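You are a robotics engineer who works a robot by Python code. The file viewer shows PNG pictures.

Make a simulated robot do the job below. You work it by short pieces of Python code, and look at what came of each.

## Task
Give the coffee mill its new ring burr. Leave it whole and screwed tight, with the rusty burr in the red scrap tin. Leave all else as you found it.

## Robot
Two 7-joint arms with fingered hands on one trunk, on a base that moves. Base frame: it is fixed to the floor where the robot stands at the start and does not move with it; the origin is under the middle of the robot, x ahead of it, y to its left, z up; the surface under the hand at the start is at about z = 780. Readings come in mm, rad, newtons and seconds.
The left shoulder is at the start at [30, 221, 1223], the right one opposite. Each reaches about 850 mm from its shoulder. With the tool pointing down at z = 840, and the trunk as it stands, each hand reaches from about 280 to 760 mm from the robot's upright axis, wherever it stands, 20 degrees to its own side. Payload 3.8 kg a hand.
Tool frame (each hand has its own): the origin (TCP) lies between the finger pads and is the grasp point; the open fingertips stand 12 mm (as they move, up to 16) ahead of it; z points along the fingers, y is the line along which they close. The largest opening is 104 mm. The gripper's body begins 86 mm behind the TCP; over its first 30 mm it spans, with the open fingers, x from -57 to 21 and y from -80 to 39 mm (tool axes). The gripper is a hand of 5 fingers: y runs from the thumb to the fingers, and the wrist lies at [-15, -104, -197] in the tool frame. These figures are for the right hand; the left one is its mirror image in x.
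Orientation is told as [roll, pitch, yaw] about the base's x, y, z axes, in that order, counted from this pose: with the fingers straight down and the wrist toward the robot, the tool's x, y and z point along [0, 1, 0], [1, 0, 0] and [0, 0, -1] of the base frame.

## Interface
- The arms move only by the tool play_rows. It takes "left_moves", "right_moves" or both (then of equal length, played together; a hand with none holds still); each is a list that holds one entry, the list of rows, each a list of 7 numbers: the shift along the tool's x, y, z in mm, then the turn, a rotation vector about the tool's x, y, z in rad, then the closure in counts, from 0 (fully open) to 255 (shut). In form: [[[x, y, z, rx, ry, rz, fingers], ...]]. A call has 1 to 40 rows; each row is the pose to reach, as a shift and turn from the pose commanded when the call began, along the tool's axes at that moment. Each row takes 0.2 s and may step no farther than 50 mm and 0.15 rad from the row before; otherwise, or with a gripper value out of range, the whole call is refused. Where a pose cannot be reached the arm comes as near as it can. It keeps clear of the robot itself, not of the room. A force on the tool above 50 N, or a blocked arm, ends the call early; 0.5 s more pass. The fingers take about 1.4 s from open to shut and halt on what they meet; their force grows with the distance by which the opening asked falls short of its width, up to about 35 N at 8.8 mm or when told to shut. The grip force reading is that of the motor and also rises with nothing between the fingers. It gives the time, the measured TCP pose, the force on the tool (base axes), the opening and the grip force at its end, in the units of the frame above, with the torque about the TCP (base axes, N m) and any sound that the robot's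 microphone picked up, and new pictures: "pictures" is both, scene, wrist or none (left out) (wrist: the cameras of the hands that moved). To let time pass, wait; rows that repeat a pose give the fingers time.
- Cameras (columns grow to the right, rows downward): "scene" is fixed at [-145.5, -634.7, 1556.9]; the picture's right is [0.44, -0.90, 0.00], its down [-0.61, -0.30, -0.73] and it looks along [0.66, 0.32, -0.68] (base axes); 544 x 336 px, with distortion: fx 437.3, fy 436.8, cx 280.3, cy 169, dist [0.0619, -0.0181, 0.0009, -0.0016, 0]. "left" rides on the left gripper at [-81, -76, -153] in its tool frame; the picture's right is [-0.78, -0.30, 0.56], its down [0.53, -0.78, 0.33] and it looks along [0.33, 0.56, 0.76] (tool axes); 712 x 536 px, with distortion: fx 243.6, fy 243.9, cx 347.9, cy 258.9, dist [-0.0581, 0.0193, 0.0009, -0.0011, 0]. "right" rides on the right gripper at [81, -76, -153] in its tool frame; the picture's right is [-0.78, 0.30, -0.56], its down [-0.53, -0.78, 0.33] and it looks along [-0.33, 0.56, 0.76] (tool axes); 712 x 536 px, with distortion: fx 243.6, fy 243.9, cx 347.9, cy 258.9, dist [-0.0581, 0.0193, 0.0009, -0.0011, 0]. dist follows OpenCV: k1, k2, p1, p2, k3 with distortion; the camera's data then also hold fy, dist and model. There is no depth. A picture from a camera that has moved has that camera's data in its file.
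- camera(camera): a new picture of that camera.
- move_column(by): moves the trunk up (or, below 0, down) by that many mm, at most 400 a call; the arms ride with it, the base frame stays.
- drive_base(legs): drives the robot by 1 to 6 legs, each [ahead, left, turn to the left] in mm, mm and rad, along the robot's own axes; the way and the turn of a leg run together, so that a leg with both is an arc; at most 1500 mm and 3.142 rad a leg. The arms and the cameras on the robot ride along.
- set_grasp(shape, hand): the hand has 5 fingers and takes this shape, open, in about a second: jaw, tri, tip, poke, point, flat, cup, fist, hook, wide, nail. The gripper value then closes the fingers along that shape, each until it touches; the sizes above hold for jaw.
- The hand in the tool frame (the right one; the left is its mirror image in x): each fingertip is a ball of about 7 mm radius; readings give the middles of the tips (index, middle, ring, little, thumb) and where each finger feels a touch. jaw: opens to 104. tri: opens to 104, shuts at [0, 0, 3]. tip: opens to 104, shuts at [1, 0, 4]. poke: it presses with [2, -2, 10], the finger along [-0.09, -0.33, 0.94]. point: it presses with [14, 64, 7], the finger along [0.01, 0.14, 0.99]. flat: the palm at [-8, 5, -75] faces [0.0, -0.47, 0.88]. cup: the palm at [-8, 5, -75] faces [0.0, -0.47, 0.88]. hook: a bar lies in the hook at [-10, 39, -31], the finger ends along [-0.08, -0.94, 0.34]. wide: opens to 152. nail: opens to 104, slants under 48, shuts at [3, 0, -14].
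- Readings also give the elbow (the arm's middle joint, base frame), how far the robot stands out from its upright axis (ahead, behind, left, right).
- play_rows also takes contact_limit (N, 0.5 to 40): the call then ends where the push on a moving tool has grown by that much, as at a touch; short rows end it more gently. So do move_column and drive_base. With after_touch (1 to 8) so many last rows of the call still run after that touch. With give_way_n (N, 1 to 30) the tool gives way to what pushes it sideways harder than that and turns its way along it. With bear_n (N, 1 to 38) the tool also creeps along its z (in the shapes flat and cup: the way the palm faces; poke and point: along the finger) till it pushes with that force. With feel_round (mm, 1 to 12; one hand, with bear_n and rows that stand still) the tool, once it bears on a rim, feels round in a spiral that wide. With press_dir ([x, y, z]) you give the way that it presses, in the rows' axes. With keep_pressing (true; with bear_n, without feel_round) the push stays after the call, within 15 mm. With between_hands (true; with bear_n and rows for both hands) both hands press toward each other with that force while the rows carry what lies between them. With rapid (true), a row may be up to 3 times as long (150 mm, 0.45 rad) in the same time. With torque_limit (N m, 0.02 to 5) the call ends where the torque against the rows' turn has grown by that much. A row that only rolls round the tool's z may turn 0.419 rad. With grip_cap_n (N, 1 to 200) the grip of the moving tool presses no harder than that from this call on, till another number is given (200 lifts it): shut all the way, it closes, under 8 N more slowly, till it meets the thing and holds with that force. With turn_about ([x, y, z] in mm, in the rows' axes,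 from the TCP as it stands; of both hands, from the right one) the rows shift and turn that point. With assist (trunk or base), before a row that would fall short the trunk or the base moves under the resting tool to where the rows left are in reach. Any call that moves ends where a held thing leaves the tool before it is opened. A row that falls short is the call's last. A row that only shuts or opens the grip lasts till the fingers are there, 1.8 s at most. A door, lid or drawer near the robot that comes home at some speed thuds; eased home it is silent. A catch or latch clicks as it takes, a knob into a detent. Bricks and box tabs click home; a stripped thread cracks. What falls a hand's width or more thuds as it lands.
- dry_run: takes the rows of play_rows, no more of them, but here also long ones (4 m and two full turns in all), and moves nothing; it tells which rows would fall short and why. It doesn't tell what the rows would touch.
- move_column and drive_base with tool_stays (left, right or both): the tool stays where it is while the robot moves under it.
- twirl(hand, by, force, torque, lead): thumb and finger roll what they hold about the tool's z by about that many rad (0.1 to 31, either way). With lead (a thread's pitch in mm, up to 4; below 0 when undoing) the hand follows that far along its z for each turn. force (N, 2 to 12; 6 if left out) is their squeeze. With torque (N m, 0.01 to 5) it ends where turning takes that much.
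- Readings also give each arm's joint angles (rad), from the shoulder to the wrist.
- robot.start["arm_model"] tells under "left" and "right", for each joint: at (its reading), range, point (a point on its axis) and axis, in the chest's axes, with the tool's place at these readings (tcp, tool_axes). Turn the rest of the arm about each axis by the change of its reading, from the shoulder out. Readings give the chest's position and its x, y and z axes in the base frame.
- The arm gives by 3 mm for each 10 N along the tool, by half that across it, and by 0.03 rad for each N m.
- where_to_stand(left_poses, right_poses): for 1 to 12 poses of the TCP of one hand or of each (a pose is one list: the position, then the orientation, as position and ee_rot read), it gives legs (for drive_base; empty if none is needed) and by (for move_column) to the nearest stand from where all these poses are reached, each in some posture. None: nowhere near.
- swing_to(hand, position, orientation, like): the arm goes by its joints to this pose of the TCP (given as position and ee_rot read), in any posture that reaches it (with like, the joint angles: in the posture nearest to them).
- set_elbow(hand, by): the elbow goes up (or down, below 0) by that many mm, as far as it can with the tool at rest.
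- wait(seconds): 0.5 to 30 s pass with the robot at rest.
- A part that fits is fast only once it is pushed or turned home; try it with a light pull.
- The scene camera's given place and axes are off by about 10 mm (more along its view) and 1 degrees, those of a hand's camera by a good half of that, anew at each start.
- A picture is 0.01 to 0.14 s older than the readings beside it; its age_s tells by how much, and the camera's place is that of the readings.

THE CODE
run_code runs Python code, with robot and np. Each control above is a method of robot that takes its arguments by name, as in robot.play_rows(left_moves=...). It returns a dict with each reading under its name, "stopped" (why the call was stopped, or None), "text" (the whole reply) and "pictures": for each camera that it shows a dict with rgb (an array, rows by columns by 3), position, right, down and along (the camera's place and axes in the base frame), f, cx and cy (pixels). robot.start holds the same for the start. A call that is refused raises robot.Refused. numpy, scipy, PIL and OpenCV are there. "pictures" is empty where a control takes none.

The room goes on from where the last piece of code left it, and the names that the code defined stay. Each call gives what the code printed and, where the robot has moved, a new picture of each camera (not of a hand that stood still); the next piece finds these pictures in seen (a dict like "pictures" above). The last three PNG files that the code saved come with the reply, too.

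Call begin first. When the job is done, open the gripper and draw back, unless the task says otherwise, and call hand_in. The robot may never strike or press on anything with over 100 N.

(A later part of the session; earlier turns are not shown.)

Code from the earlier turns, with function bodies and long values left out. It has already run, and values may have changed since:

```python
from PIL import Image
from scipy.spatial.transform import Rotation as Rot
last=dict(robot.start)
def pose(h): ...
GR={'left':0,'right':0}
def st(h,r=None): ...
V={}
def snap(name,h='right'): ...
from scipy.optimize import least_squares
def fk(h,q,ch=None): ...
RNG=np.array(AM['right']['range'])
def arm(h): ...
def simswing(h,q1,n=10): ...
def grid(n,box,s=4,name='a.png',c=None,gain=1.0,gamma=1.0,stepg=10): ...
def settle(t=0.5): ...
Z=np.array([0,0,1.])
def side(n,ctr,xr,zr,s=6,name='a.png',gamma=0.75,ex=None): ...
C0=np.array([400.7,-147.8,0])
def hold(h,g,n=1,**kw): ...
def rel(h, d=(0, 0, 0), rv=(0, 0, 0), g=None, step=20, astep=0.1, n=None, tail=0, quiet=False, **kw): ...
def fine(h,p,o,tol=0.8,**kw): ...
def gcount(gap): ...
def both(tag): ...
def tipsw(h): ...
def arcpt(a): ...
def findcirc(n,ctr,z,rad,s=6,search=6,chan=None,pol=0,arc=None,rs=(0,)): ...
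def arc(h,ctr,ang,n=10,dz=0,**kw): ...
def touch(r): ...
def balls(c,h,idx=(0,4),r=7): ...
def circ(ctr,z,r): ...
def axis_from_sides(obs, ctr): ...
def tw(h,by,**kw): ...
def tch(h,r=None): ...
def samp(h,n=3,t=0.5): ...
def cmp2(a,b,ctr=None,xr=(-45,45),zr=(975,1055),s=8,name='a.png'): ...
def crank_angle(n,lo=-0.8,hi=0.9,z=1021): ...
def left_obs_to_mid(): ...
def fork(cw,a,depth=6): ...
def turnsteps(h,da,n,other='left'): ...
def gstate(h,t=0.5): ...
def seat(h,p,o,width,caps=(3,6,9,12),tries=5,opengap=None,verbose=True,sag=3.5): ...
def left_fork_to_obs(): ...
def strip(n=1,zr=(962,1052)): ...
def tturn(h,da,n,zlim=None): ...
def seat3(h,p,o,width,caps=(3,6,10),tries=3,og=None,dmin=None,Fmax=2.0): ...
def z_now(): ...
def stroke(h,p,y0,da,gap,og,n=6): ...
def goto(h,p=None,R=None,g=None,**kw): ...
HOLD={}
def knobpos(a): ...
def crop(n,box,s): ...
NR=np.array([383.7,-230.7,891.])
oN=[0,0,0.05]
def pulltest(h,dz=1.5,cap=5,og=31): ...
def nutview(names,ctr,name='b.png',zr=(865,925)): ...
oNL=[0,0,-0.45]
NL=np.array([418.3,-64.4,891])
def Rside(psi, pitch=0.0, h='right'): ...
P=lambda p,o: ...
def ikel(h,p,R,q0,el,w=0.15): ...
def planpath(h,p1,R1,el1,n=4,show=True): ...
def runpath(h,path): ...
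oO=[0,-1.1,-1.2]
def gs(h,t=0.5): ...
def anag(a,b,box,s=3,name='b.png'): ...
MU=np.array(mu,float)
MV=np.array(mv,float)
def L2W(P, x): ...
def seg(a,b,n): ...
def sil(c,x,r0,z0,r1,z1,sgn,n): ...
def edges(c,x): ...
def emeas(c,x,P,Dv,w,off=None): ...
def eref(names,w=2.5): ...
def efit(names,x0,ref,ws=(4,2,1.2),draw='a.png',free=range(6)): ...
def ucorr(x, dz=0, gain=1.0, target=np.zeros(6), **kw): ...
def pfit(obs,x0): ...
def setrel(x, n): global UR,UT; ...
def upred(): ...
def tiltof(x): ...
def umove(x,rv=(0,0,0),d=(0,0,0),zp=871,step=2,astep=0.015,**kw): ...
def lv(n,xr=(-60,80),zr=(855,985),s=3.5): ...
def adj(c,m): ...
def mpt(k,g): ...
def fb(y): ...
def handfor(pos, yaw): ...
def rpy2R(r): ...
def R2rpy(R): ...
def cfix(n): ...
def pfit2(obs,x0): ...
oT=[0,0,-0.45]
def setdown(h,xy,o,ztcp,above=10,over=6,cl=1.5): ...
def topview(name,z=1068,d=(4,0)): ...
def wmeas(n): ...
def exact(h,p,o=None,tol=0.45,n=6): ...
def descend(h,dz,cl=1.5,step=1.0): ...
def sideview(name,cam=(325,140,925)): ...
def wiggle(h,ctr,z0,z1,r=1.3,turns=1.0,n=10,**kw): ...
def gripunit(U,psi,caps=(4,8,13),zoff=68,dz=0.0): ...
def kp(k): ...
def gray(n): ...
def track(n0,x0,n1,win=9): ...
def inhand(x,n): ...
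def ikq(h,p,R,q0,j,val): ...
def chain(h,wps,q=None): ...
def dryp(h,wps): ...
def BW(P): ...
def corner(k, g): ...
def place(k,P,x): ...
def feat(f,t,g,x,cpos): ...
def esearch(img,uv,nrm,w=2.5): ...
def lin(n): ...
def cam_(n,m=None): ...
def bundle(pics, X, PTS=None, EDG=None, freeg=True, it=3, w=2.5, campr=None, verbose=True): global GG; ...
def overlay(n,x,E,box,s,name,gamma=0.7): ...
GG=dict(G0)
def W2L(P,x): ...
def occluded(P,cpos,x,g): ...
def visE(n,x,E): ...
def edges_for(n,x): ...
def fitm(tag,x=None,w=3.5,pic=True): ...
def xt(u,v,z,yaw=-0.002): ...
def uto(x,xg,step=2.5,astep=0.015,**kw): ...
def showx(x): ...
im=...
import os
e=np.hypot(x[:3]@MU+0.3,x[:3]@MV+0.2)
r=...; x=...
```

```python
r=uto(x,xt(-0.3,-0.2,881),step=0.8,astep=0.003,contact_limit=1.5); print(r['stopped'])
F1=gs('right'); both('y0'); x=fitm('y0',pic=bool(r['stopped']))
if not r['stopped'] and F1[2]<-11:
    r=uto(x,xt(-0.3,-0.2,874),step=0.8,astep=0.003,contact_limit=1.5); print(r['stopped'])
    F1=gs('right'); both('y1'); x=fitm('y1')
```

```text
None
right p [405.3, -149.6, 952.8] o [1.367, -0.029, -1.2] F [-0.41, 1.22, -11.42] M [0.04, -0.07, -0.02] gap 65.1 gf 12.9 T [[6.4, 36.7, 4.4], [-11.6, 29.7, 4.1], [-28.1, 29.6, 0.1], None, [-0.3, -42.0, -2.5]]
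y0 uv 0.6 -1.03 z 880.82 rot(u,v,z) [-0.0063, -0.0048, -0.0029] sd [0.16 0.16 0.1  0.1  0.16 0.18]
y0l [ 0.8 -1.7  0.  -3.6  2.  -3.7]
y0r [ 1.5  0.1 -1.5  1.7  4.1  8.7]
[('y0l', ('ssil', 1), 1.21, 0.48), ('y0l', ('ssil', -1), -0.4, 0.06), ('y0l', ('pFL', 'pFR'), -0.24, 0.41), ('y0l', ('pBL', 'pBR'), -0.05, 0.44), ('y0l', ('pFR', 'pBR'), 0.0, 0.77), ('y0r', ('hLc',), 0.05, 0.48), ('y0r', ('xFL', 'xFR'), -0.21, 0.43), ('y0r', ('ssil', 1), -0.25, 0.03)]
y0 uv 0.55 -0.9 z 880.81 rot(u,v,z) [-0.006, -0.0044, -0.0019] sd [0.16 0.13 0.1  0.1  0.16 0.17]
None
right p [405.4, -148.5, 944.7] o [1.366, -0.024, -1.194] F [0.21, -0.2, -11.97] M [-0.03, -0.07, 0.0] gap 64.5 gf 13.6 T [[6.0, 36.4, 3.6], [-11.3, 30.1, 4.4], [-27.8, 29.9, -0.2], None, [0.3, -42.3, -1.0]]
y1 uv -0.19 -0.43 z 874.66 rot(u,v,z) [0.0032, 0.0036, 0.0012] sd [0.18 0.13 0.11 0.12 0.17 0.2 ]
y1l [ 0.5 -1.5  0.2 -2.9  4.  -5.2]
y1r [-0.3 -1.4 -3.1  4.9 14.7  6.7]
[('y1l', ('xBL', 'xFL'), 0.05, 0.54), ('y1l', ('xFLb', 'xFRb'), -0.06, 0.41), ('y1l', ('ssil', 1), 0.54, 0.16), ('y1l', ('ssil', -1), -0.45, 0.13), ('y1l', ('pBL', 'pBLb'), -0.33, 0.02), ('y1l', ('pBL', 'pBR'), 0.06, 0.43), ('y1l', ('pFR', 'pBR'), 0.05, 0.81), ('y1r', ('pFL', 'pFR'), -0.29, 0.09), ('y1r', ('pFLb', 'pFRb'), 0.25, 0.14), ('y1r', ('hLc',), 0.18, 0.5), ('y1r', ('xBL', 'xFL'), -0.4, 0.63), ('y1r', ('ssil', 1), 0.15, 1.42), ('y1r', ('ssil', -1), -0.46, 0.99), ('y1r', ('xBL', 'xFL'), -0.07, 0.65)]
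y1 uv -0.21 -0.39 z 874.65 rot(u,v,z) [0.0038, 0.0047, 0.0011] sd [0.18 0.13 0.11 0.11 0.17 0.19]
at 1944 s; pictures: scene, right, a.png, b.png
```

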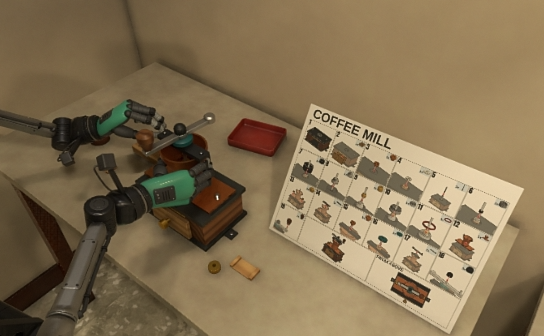

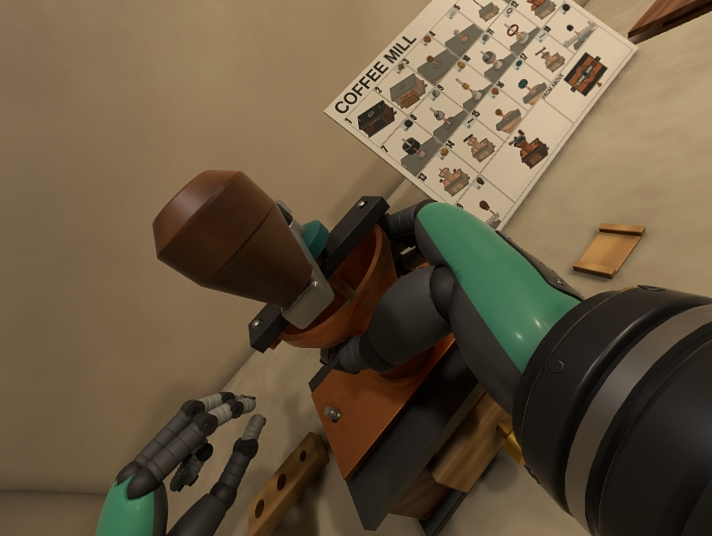

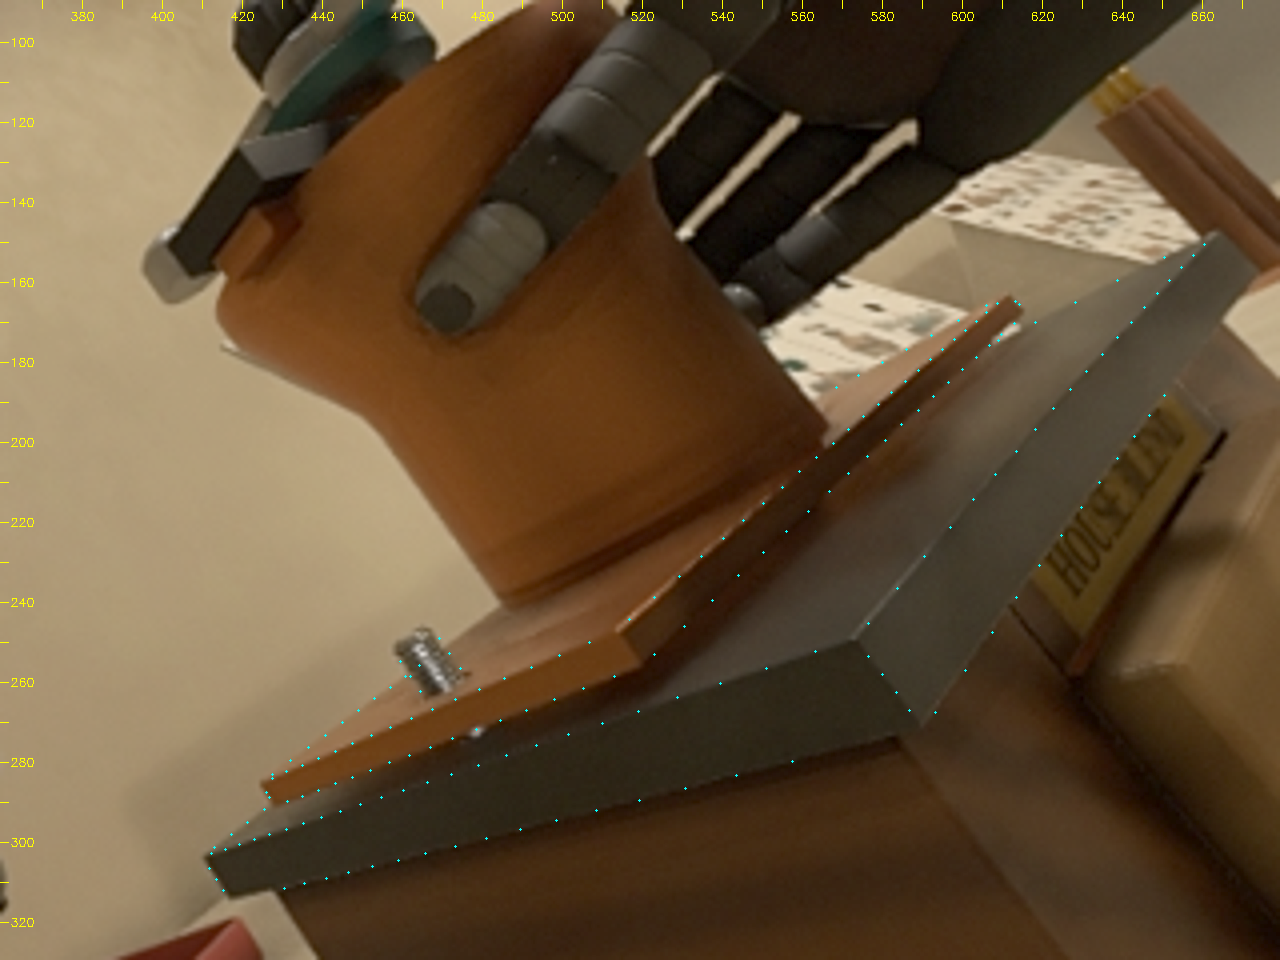

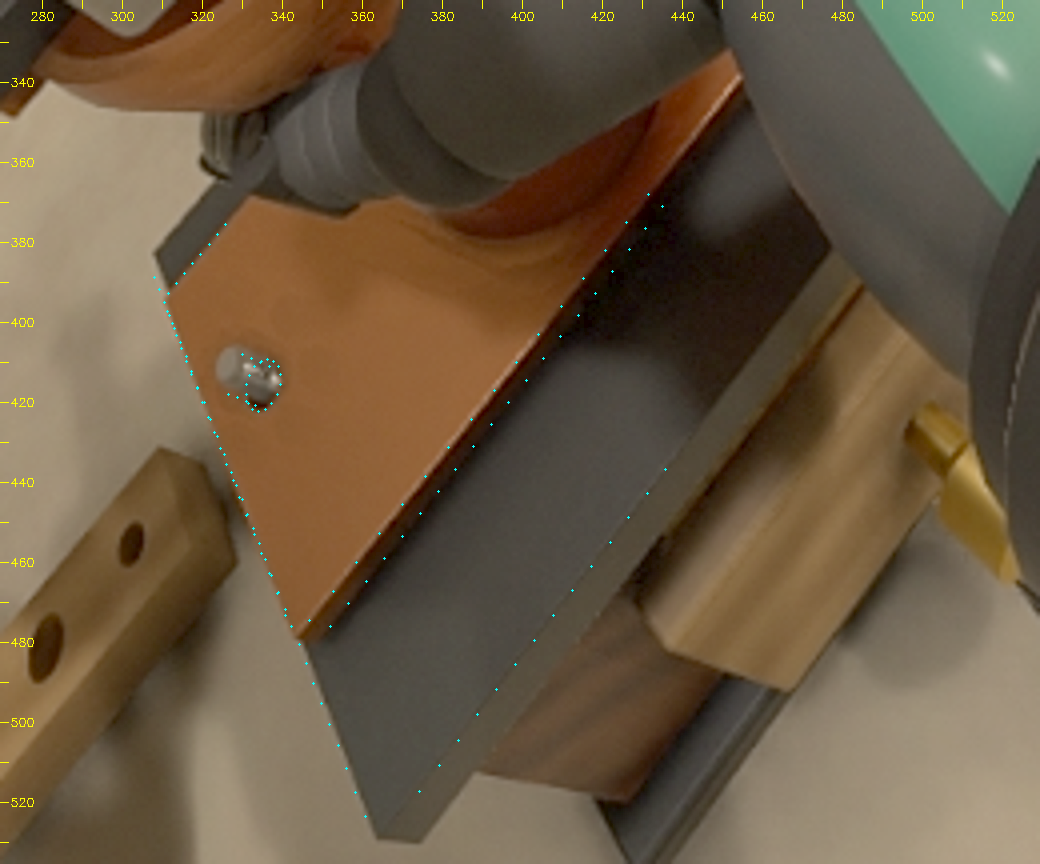

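```python
for dz in (1.5,1.2,1.2,1.2,1.2,1.2):
    r=rel('right',-dz*Z,step=0.6,quiet=True); F1=gs('right')
    if F1[2]>-2.0: break
both('y2'); x=fitm('y2',x=xt(-0.3,-0.3,871.2),w=2.5)
```

```text
right p [405.8, -149.5, 943.6] o [1.366, -0.024, -1.194] F [0.14, -0.13, -11.3] M [0.0, -0.08, 0.01] gap 65.3 gf 13.0 T [[5.4, 37.0, 4.3], [-10.9, 30.9, 4.1], [-27.5, 29.6, 0.5], None, [0.3, -42.3, -1.7]]
right p [404.9, -150.3, 944.0] o [1.366, -0.024, -1.194] F [0.61, 0.25, -10.7] M [-0.06, -0.09, -0.05] gap 65.4 gf 12.7 T [[5.9, 37.7, 4.1], [-11.3, 30.4, 4.3], [-28.3, 30.0, -0.6], None, [0.1, -41.4, -1.7]]
right p [405.1, -149.3, 941.8] o [1.367, -0.026, -1.193] F [-0.14, 0.97, -8.11] M [-0.06, -0.09, -0.05] gap 65.0 gf 12.7 T [[5.4, 37.0, 3.6], [-11.1, 30.0, 2.8], [-27.4, 29.8, -0.1], None, [0.4, -42.5, -2.2]]
right p [404.9, -149.6, 941.4] o [1.364, -0.025, -1.191] F [1.08, 0.1, -5.13] M [-0.12, -0.05, -0.01] gap 65.6 gf 12.9 T [[7.3, 36.7, 4.7], [-11.2, 30.0, 2.7], [-28.5, 30.6, -0.3], None, [1.4, -42.4, -0.9]]
right p [404.8, -149.2, 940.7] o [1.364, -0.025, -1.191] F [1.0, 0.92, -2.24] M [-0.18, -0.08, -0.03] gap 64.4 gf 13.5 T [[6.6, 37.5, 4.0], [-11.0, 30.4, 2.6], [-26.5, 30.3, 0.0], None, [2.2, -41.5, -0.3]]
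right p [403.8, -149.2, 940.2] o [1.364, -0.025, -1.191] F [2.31, -0.22, 0.19] M [-0.12, -0.05, 0.0] gap 63.2 gf 13.3 T [[6.5, 35.9, 3.5], [-9.8, 29.5, 4.3], [-27.5, 28.9, -0.1], None, [2.4, -40.3, -0.2]]
y2 uv -0.75 0.62 z 871.32 rot(u,v,z) [0.0001, -0.002, 0.005] sd [0.16 0.17 0.11 0.12 0.16 0.18]
y2l [ 1.5 -2.1 -1.7 -2.   0.7 -1.6]
y2r [ 1.6 -0.7 -2.  -0.4  4.3  5.9]
[('y2l', ('xFL', 'xFR'), 0.06, 0.49), ('y2l', ('ssil', 1), 0.57, 0.23), ('y2l', ('ssil', -1), -0.3, 0.14), ('y2l', ('pFLb', 'pFRb'), 0.19, 0.56), ('y2l', ('pBL', 'pBLb'), 0.36, 0.04), ('y2l', ('pFR', 'pBR'), -0.21, 0.82), ('y2r', ('pBL', 'pFL'), -0.56, 0.67), ('y2r', ('hLc',), 0.55, 0.73), ('y2r', ('xBL', 'xFL'), 0.02, 0.59)]
y2 uv -0.76 0.64 z 871.28 rot(u,v,z) [0.0005, -0.002, 0.005] sd [0.16 0.17 0.12 0.12 0.16 0.18]
at 1952 s; pictures: scene, right, a.png, b.png
```

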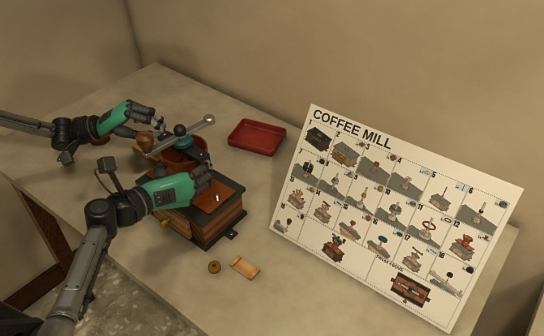

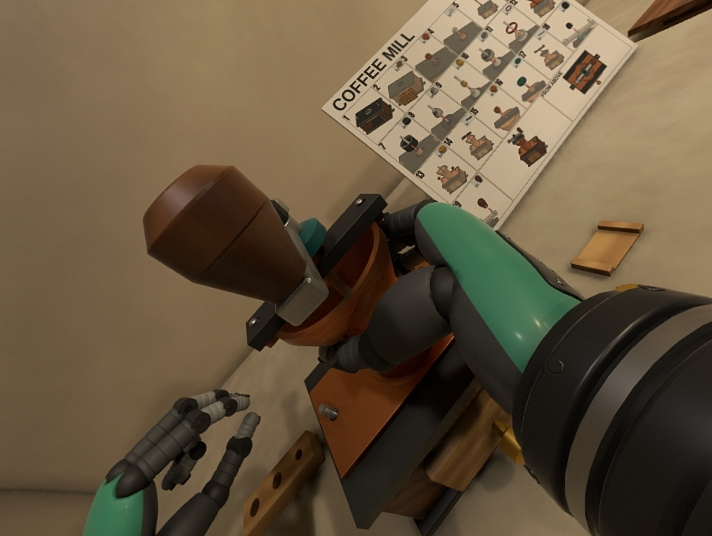

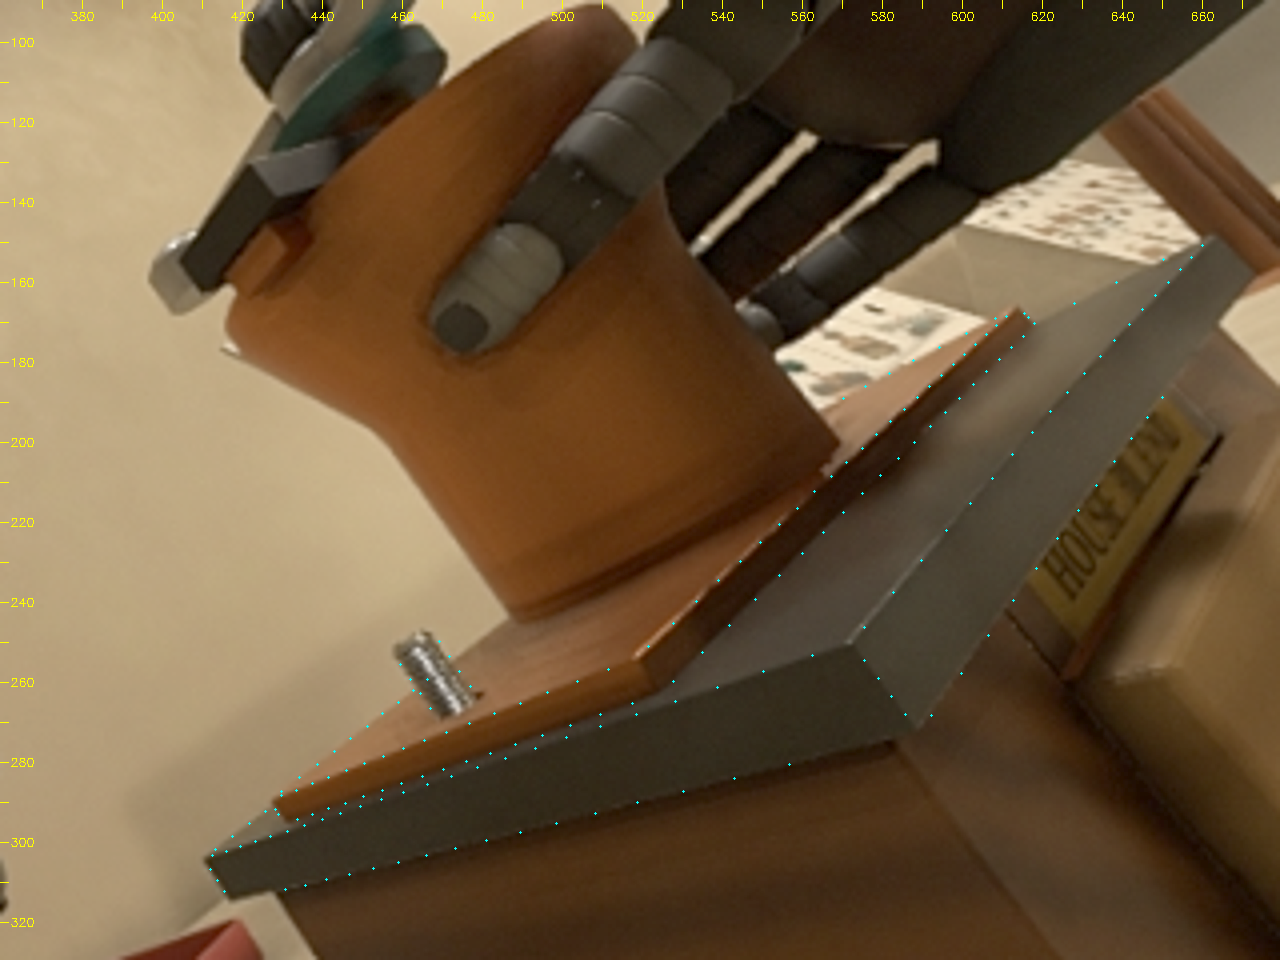

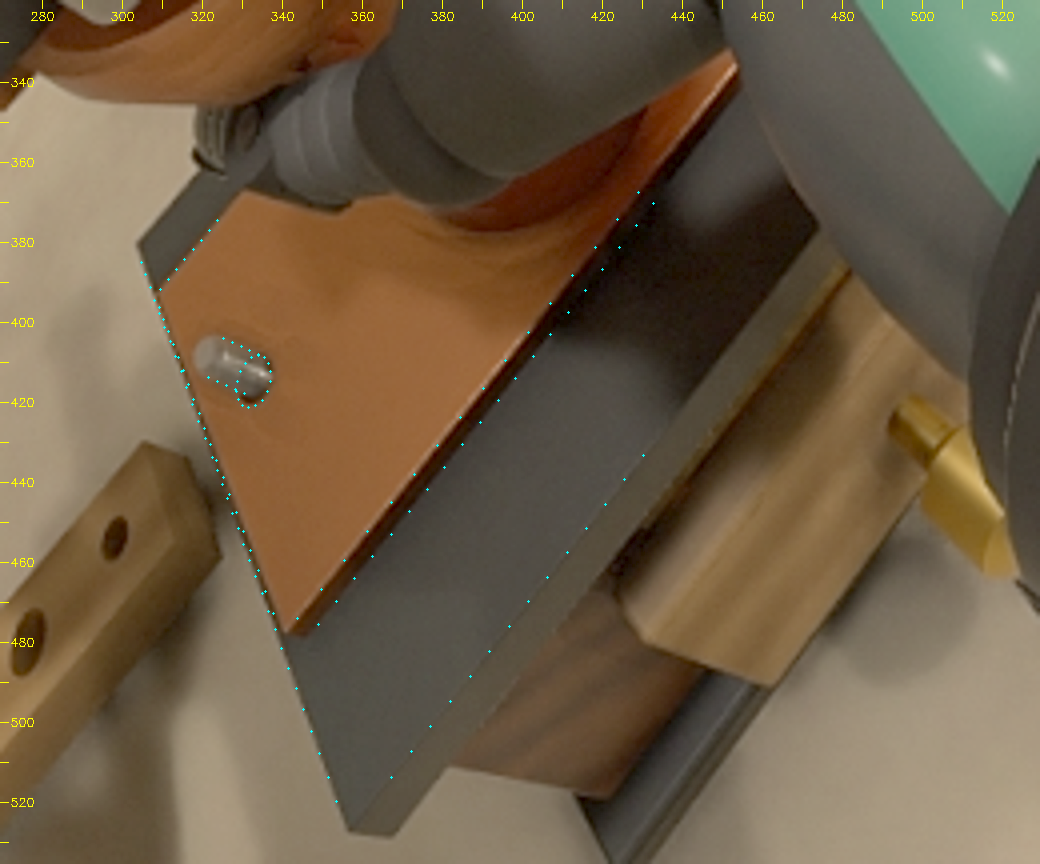

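```python
print(GR)
r=hold('right',gcount(80)); gs('right')
HOLD['right']=False
r=hold('right',0); gs('right')
p,R=pose('right'); d=-R[:,2]; print(d)
r=rel('right',d*85,step=10,contact_limit=4); print(r['stopped'])
both('y3')
grid('y3l',(360,40,680,330),4,'a.png',gamma=0.7);
```

```text
{'left': 235, 'right': 255}
right p [404.1, -149.1, 940.0] o [1.364, -0.027, -1.192] F [0.2, 0.16, -0.04] M [0.0, -0.02, 0.03] gap 78.2 gf 0.1 T []
right p [404.1, -149.2, 939.9] o [1.364, -0.027, -1.192] F [-0.08, -0.18, -0.18] M [-0.01, 0.0, -0.02] gap 103.1 gf 0.0 T []
[-0.911 -0.357  0.205]
right pos [ 326.6 -179.4  955.5] rot [1.364, -0.027, -1.192] F [-0.4, 0.8, -0.2] M [0.01, -0.01, 0.02] gap 103.1 gf 0.0 stop: None
  | right joints allow a turn about the tool's z of: [0.873, -3.665]
None
at 1960 s; pictures: scene, right, a.png
```

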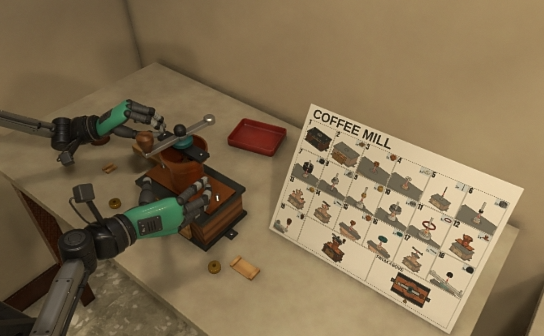

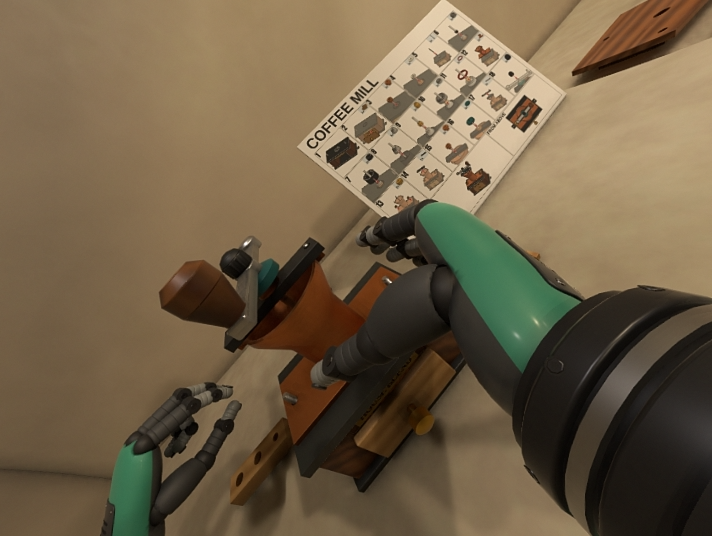

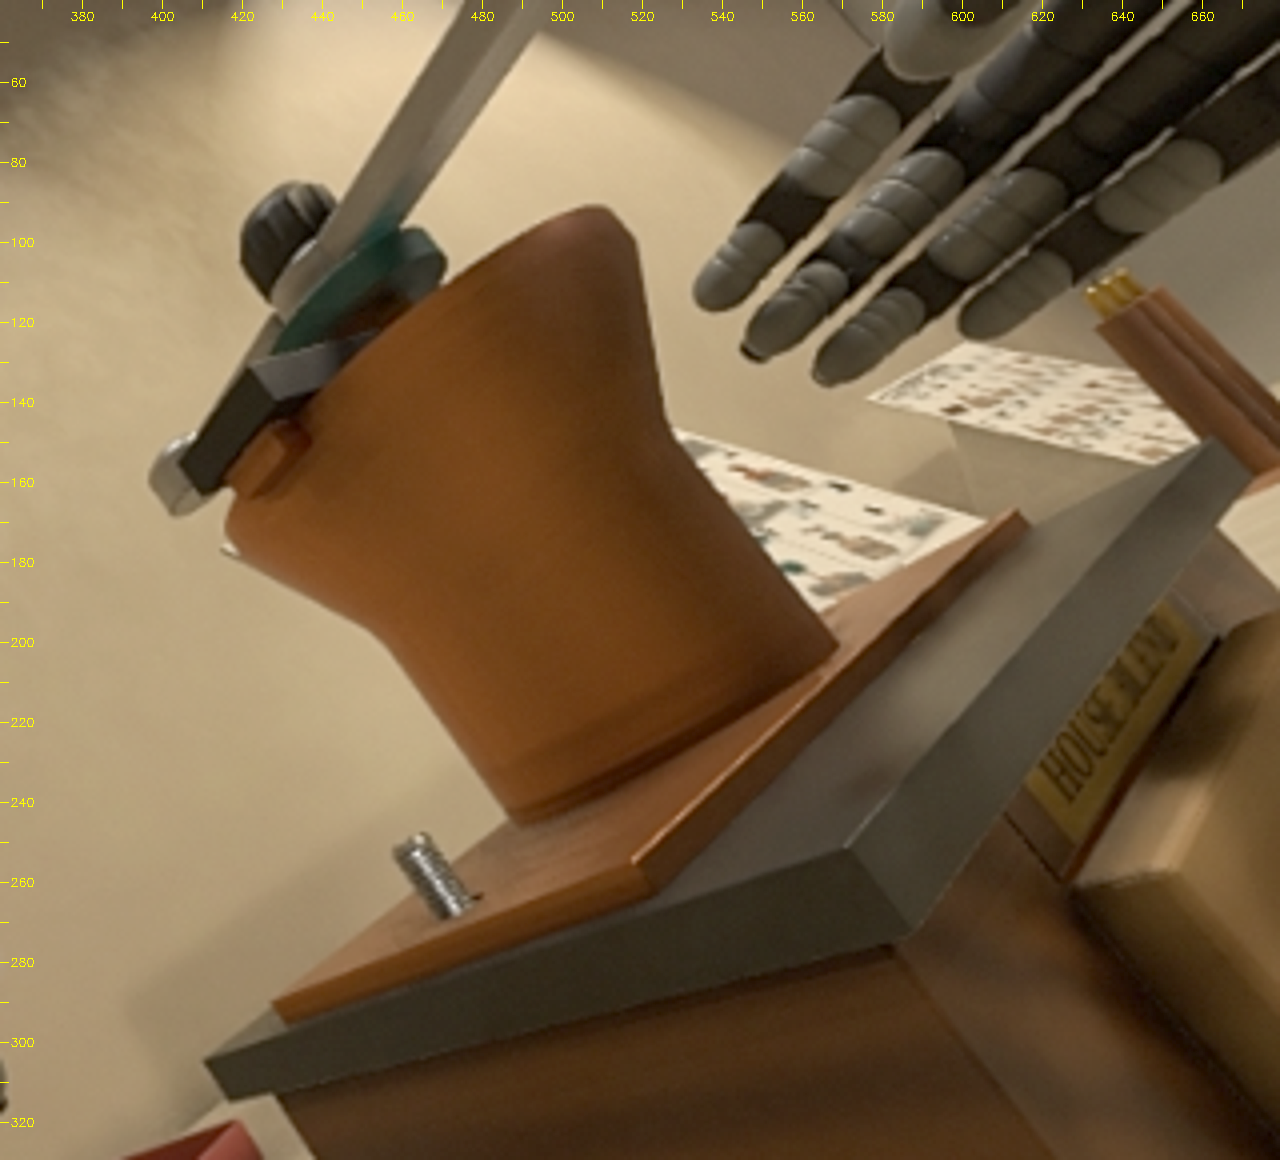

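```python
for k in list(V)[:112]:
    c=V[k]; print(k,c.get('hand'),np.round(c['position']).astype(int).tolist(),end=' | ')
print(); print(oT,oN,oNL,oO,NR,NL)
```

```text
r1 None [483, 24, 1272] | r2 None [323, -219, 1282] | s1 None [255, -508, 1083] | s2 None [260, -610, 1052] | s3 None [236, -621, 1004] | s4 None [278, -430, 1044] | s5 None [317, -406, 1153] | c0 right [344, -451, 1152] | c1 left [269, -199, 1099] | c2 left [274, -196, 1043] | c3 left [269, -200, 1082] | c4 left [308, 15, 1020] | c5 left [352, -248, 1056] | c6 left [352, -248, 1043] | m1 right [326, -323, 1226] | m2 right [364, -228, 1262] | m3 right [284, -228, 1263] | m4 right [237, -284, 1163] | m5 right [205, -308, 1026] | l1 left [278, 155, 1240] | l2 left [249, 122, 1240] | l3 left [243, 86, 1124] | l4 left [292, 17, 1063] | l5 left [405, 33, 1073] | l6 left [434, 189, 1032] | r0 None [514, -6, 1153] | l0 left [279, 240, 1142] | sh_tip right [252, -450, 1202] | sc_tip None [-146, -635, 1557] | sh_tri right [252, -450, 1202] | sc_tri None [-146, -635, 1557] | sh_nail right [252, -450, 1202] | sc_nail None [-146, -635, 1557] | sh_jaw right [252, -450, 1202] | sc_jaw None [-146, -635, 1557] | o1 left [334, 60, 1045] | ar right [325, -98, 1242] | al left [197, 43, 1046] | pre left [319, 19, 1020] | prer right [322, -68, 1198] | t1 left [229, 5, 1014] | t2 right [336, -58, 1180] | b0r right [304, -91, 1180] | b0l left [346, 33, 1022] | b1r right [291, -156, 1180] | b1l left [346, 33, 1022] | b2r right [304, -92, 1183] | b2l left [346, 33, 1022] | t3 right [353, -44, 1180] | s0r right [325, -98, 1242] | s0l left [197, 43, 1046] | s0s None [-146, -635, 1557] | k1r right [336, -215, 1252] | k1l left [172, 73, 1052] | n0r right [278, -171, 1068] | n0l left [172, 73, 1052] | n1 right [305, -154, 1059] | n2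 right [302, -152, 1045] | n3 right [302, -152, 1045] | n4 right [302, -152, 1045] | n5 right [302, -152, 1045] | n6 right [337, -136, 1052] | n7r right [305, -158, 1063] | n7l left [172, 73, 1052] | n8 right [304, -153, 1045] | n9 right [303, -153, 1045] | n10 right [303, -154, 1045] | n11 right [302, -153, 1049] | n12 right [303, -153, 1063] | n13 right [204, -197, 946] | n14 right [205, -197, 985] | n15 right [210, -215, 1114] | k2 right [338, -181, 1252] | k3r right [253, -177, 1263] | k3l left [172, 73, 1052] | q0 left [298, -24, 1162] | q1 left [296, -72, 1070] | q2 left [314, -104, 1056] | q3 left [315, -104, 1044] | q4 left [315, -104, 1044] | q5 left [315, -104, 1044] | q6 left [315, -104, 1044] | q7 left [315, -104, 1046] | q8 left [229, -7, 984] | q9 left [304, 36, 1111] | w0 left [524, 148, 1012] | w1 left [543, 125, 977] | w2 left [545, 125, 978] | w3 left [331, 149, 995] | g0 right [142, -299, 1081] | g1r right [203, -137, 1022] | g1l left [334, 77, 919] | g2r right [236, -126, 1020] | g2l left [323, 140, 924] | g3r right [237, -124, 1021] | g3l left [324, 140, 924] | g4r right [237, -125, 1019] | g4l left [324, 140, 923] | g5r right [237, -126, 1032] | g5l left [325, 140, 923] | g6r right [237, -126, 1032] | g6l left [325, 140, 923] | g7r right [239, -125, 1034] | g7l left [325, 140, 923] | g8r right [239, -120, 1050] | g8l left [325, 140, 923] | h0r right [240, -122, 1051] | h0l left [325, 140, 923] | h0s None [-146, -635, 1557] | h1r right [240, -121, 1051] | h1l left [325, 140, 923] | h2r right [242, -119, 1051] | 
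[0, 0, -0.45] [0, 0, 0.05] [0, 0, -0.45] [0, -1.1, -1.2] [ 383.7 -230.7  891. ] [418.3 -64.4 891. ]
at 1960 s; pictures: none, as the robot has not moved
```

```python
for k in ['pre','t1','c4']:
    c=V[k]; print(k,c['position'],c['tp'],R2rpy(c['tR']))
Image.fromarray(np.hstack([side(k,C0,(-45,45),(965,1050),s=6,name=None,gamma=0.6) for k in ['pre','t1','c4']])).save('a.png')
arm('left'); arm('right'); print(pose('left'))
```

```text
pre [ 319.1   19.3 1020.1] [491.9 -53.9 985.1] [-0.001 -0.896 -0.846]
t1 [ 229.1    5.1 1014.4] [ 404.1  -69.6 1007.1] [-0.001 -1.048 -0.846]
c4 [ 307.5   14.8 1019.6] [412.8  55.3 866.8] [-0.001 -0.002 -0.448]
left q [0.944, 0.372, -1.745, 0.803, 0.834, 0.97, 0.403] elbow [159.6, 298.2, 1120.5]
right q [-0.49, 0.36, -0.407, 2.079, 1.768, 0.796, -0.148] elbow [-177.2, -312.9, 1042.8]
(array([491.5,  -3. , 910.7]), array([[ 0.842,  0.244,  0.481],
       [ 0.54 , -0.378, -0.752],
       [-0.002,  0.893, -0.45 ]]))
at 1960 s; pictures: a.png
```

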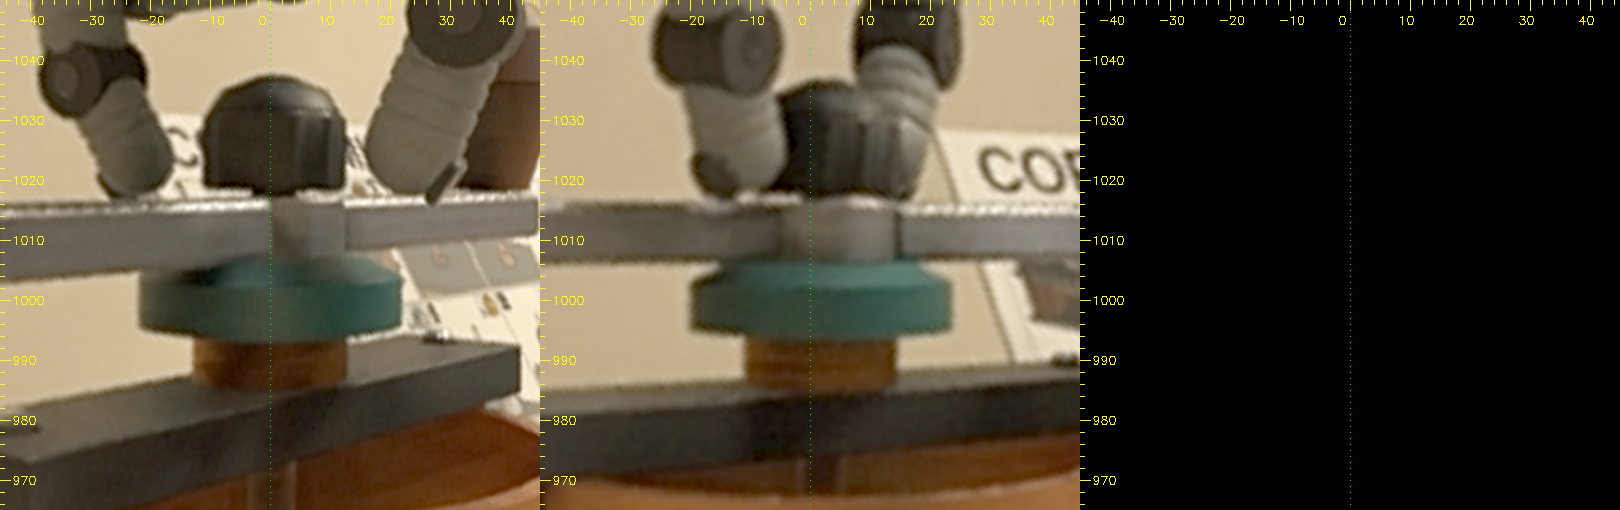

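```python
goto('left',[492,-10,985],[0,-0.95,-0.9],step=15,quiet=True)
goto('left',V['pre']['tp'],V['pre']['tR'],step=8,quiet=True,contact_limit=3); settle(); st('left'); arm('left')
snap('y4','left')
Image.fromarray(np.hstack([side(k,C0,(-60,60),(955,1050),s=6,name=None,gamma=0.6) for k in ['pre','y4']])).save('a.png')
```

```text
left pos [491.  -54.3 983.8] rot [0.007, -0.901, -0.855] F [-0.5, 0.3, 0.5] M [0.01, 0.02, 0.0] gap 7.7 gf 0.1 stop: None
left q [0.885, 0.541, -1.381, 1.408, 1.152, 0.253, -0.15] elbow [142.4, 345.5, 1126.7]
at 1964 s; pictures: scene, left, a.png
```

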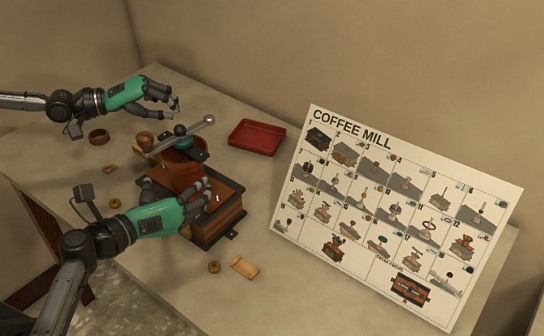

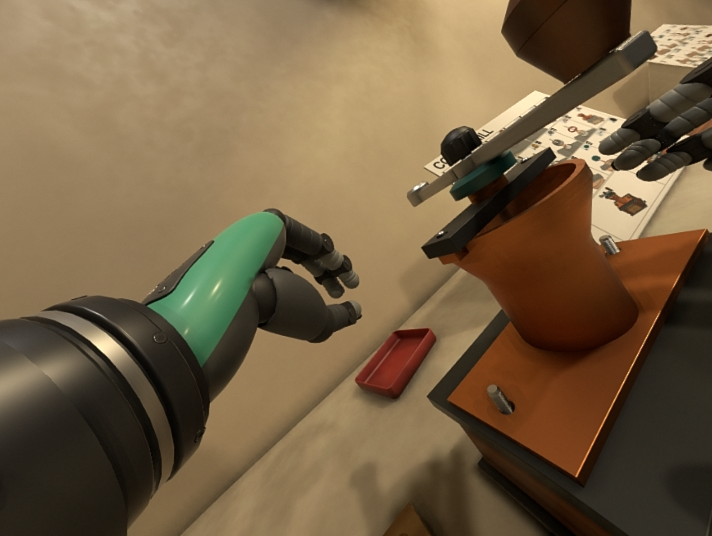

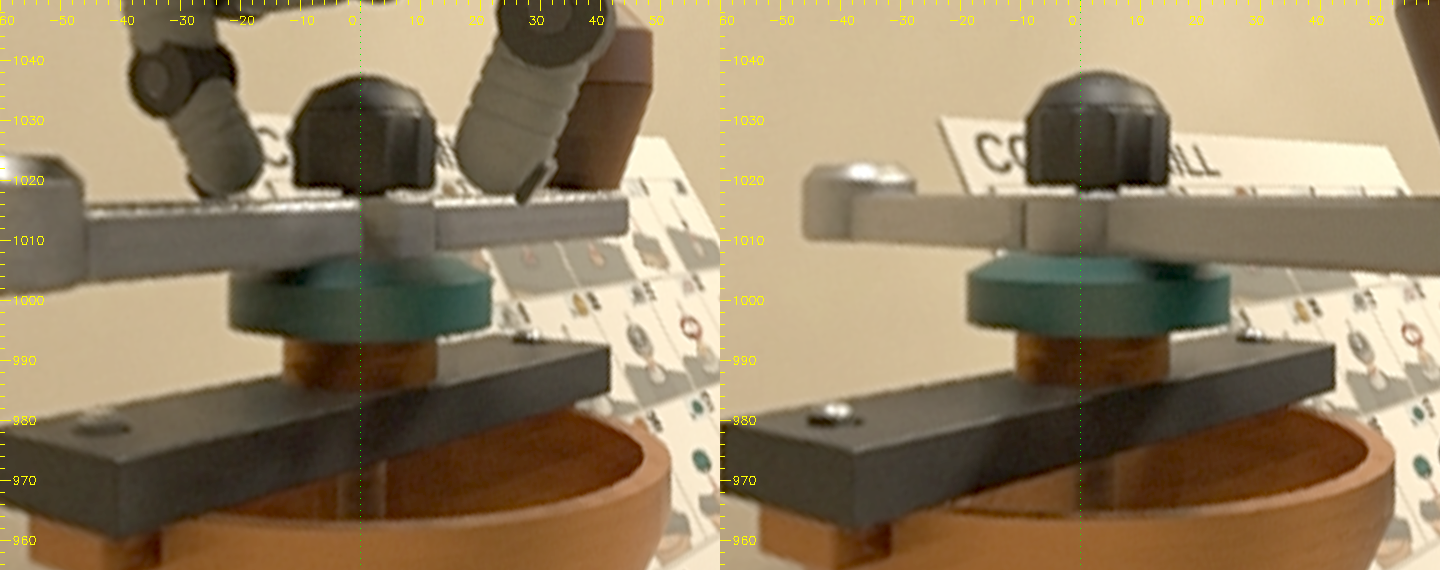

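```python
rel('right',[-25,-60,0],step=15,contact_limit=4,quiet=True)
rel('right',[0,-90,20],step=20,contact_limit=4,quiet=True)
rel('right',[20,-50,100],step=25,quiet=True); st('right'); arm('right')
q0=np.array(last['right_joint angles'])
for el in ([-20,-480,1250],[0,-470,1200],[-50,-500,1300]):
    q,e=ikel('right',np.array([320,-380,1080.]),rpy2R([0,0,0.05]),np.array([0.74,1.1,-1.19,1.95,0.5,-0.93,1.03]),np.array(el,float)); print(q.round(2),e,fk('right',q)[2][3].round())
simswing('right',q)
print(RNG)
for k in ['m2','m3','m1']: print(k,V[k]['tp'],R2rpy(V[k]['tR']))
```

```text
right pos [ 321.1 -380.  1075.3] rot [1.362, -0.023, -1.197] F [0.0, 0.0, 0.2] M [-0.02, 0.03, -0.02] gap 103.1 gf 0.0 stop: None
right q [-0.99, 0.848, 0.415, 2.374, 2.391, 0.646, -0.056] elbow [-208.3, -448.1, 1175.9]
[ 2.35  1.85 -2.3   2.21  1.17 -1.09  0.42] 0.043785777849256566 [ -93. -508. 1243.]
[ 2.71  2.   -2.57  2.21  1.09 -1.25  0.34] 0.03805801958925415 [ -87. -493. 1191.]
[ 1.45  1.77 -1.51  2.21  1.25 -0.9   0.51] 0.024741047635719146 [ -92. -513. 1305.]
0.0 [ 322. -379. 1076.] [ 1.361 -0.023 -1.198] wrist [ 101. -353. 1100.] elbow [-204. -448. 1178.]
0.1 [ 358. -283. 1113.] [ 1.469 -0.087 -0.904] wrist [ 138. -323. 1109.] elbow [-157. -461. 1158.]
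0.2 [ 365. -197. 1144.] [ 1.489 -0.201 -0.619] wrist [ 167. -298. 1125.] elbow [-111. -473. 1155.]
0.3 [ 353. -130. 1159.] [ 1.406 -0.319 -0.339] wrist [ 189. -281. 1142.] elbow [ -70. -483. 1165.]
0.4 [ 336.  -91. 1153.] [ 1.227 -0.395 -0.066] wrist [ 207. -274. 1161.] elbow [ -39. -492. 1187.]
0.5 [ 322.  -83. 1133.] [ 0.987 -0.4    0.172] wrist [ 220. -276. 1181.] elbow [ -19. -500. 1216.]
0.6 [ 318. -105. 1107.] [ 0.736 -0.337  0.333] wrist [ 230. -288. 1201.] elbow [ -13. -506. 1246.]
0.7 [ 323. -155. 1086.] [ 0.506 -0.235  0.392] wrist [ 235. -309. 1222.] elbow [ -20. -511. 1275.]
0.8 [ 330. -224. 1075.] [ 0.303 -0.131  0.349] wrist [ 235. -336. 1244.] elbow [ -37. -514. 1296.]
0.9 [ 330. -302. 1075.] [ 0.133 -0.049  0.227] wrist [ 229. -368. 1263.] elbow [ -63. -515. 1307.]
1.0 [ 320. -380. 1080.] [-0.    0.    0.05] wrist [ 216. -400. 1277.] elbow [ -92. -513. 1305.]
[[-1.152  2.967]
 [-0.401  2.566]
 [-2.566  2.566]
 [ 0.035  2.513]
 [-2.862  2.862]
 [-2.007  2.007]
 [-3.002  3.002]]
m2 [ 440.9 -309.1 1109.6] [-0.003  0.002 -0.002]
m3 [ 361.5 -309.7 1108.7] [-0.001  0.002 -0.002]
m1 [ 400.5 -404.4 1073.3] [ 0.005  0.002 -0.   ]
at 1973 s; pictures: scene, right
```

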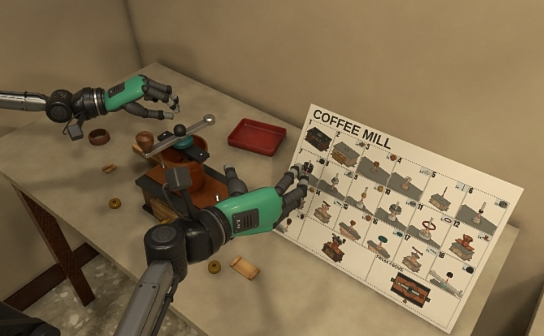

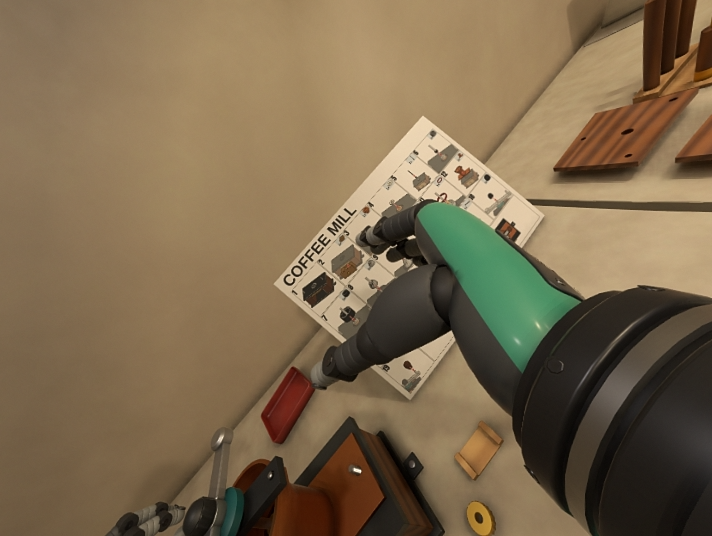

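```python
from scipy.spatial.transform import Slerp
p0,Ra=pose('right'); sl=Slerp([0,1],Rot.from_matrix([Ra,rpy2R([0,0,0.05])]))
p1=np.array([330,-360,1075.])
N=7
wps=[(p0+(p1-p0)*t,sl(t).as_matrix(),2,0.415+(-1.0-0.415)*t) for t in np.linspace(0,1,N+1)[1:]]
path=chain('right',wps)
```

```text
[ 322. -377. 1075.] q [-0.92  0.7   0.51  2.38  2.85  0.42 -0.76] 2.2 elbow [-221. -420. 1151.] dev [ 1. -1. -6.]
[ 324. -374. 1075.] q [-1.14  0.93  0.68  2.37  2.85  0.41 -0.72] 8.6 elbow [-200. -467. 1214.] dev [-1. -3. -2.]
[ 325. -371. 1075.] q [-1.14  0.98  0.69  2.33  2.85  0.37 -0.89] 31.9 elbow [-188. -474. 1219.] dev [ 2.  3. -7.]
[ 326. -369. 1075.] q [-1.14  1.04  0.68  2.32  2.85  0.36 -1.06] 56.2 elbow [-175. -482. 1225.] dev [  4.   4. -12.]
[ 327. -366. 1075.] q [-1.14  1.1   0.66  2.32  2.85  0.42 -1.24] 80.5 elbow [-161. -490. 1231.] dev [  5.   6. -17.]
[ 329. -363. 1075.] q [-1.14  1.16  0.63  2.36  2.85  0.55 -1.45] 103.7 elbow [-145. -496. 1237.] dev [  3.   9. -22.]
[ 330. -360. 1075.] q [-1.14  1.23  0.59  2.42  2.85  0.73 -1.68] 124.3 elbow [-128. -502. 1243.] dev [ -1.  10. -25.]
at 1973 s; pictures: none, as the robot has not moved
```

```python
def poschain(h,q1,p1,N=8,bump=0,wq=(1,1,1,1,3,3,3)):
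    q0=np.array(last[h+'_joint angles']); p0=fk(h,q0)[0]; out=[]; qp=q0
    for t in np.linspace(0,1,N+1)[1:]:
        ql=q0+(q1-q0)*t; pt=p0+(p1-p0)*t+Z*bump*np.sin(np.pi*t)
        s=least_squares(lambda q:np.r_[fk(h,q)[0]-pt,5*np.array(wq)*(q-ql)],ql,bounds=(RNG[:,0]+.03,RNG[:,1]-.03)); q=s.x
        p,R,pts,_=fk(h,q); pm=fk(h,(q+qp)/2)[0]
        print(p.round(),R2rpy(R).round(2),'q',q.round(2),'wrist',pts[5].round(),'elbow',pts[3].round(),'dev',(pm-(fk(h,qp)[0]+p)/2).round()); out.append((p,R,q)); qp=q
    return out
q1,e=ikq('right',np.array([340,-340,1060.]),rpy2R([0,0,0.05]),np.array([0.74,1.1,-1.19,1.95,0.5,-0.93,1.03]),1,1.3); print(q1,e)
path=poschain('right',q1,np.array([340,-340,1060.]),bump=25)
```

```text
[ 1.457  1.627 -1.57   2.209  1.102 -0.927  0.688] 1.5247948036896064
[ 325. -374. 1084.] [ 1.48 -0.   -1.16] q [-0.89  0.69  0.37  2.33  2.23  0.47  0.04] wrist [ 101. -359. 1086.] elbow [-218. -415. 1142.] dev [ 0. -1.  1.]
[ 327. -370. 1090.] [ 1.54 -0.03 -1.09] q [-0.82  0.57  0.39  2.28  2.07  0.28  0.14] wrist [ 103. -370. 1078.] elbow [-223. -389. 1119.] dev [ 0. -0.  2.]
[ 329. -365. 1093.] [ 1.54 -0.07 -0.99] q [-0.77  0.5   0.43  2.25  1.91  0.09  0.23] wrist [ 107. -386. 1077.] elbow [-221. -373. 1104.] dev [0. 0. 2.]
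[ 331. -360. 1093.] [ 0.22 -0.2   0.08] q [ 0.39  2.06 -0.75  2.21  1.75 -0.17  0.31] wrist [ 196. -428. 1257.] elbow [ -85. -488. 1418.] dev [ 29. 213.  24.]
[ 333. -355. 1089.] [ 0.22 -0.16  0.08] q [ 0.61  1.93 -0.87  2.2   1.58 -0.36  0.41] wrist [ 205. -423. 1259.] elbow [ -92. -502. 1378.] dev [-1. -1. -0.]
[ 336. -350. 1082.] [ 0.19 -0.12  0.07] q [ 0.88  1.82 -1.06  2.19  1.42 -0.55  0.5 ] wrist [ 214. -410. 1259.] elbow [ -89. -511. 1341.] dev [-1. -1. -1.]
[ 338. -345. 1072.] [ 0.12 -0.06  0.06] q [ 1.17  1.73 -1.3   2.2   1.26 -0.74  0.59] wrist [ 225. -390. 1260.] elbow [ -75. -514. 1313.] dev [-1. -0. -1.]
[ 340. -340. 1060.] [-0.    0.    0.05] q [ 1.46  1.63 -1.57  2.21  1.1  -0.93  0.69] wrist [ 237. -359. 1258.] elbow [ -50. -515. 1297.] dev [-1.  1. -2.]
at 1973 s; pictures: none, as the robot has not moved
```

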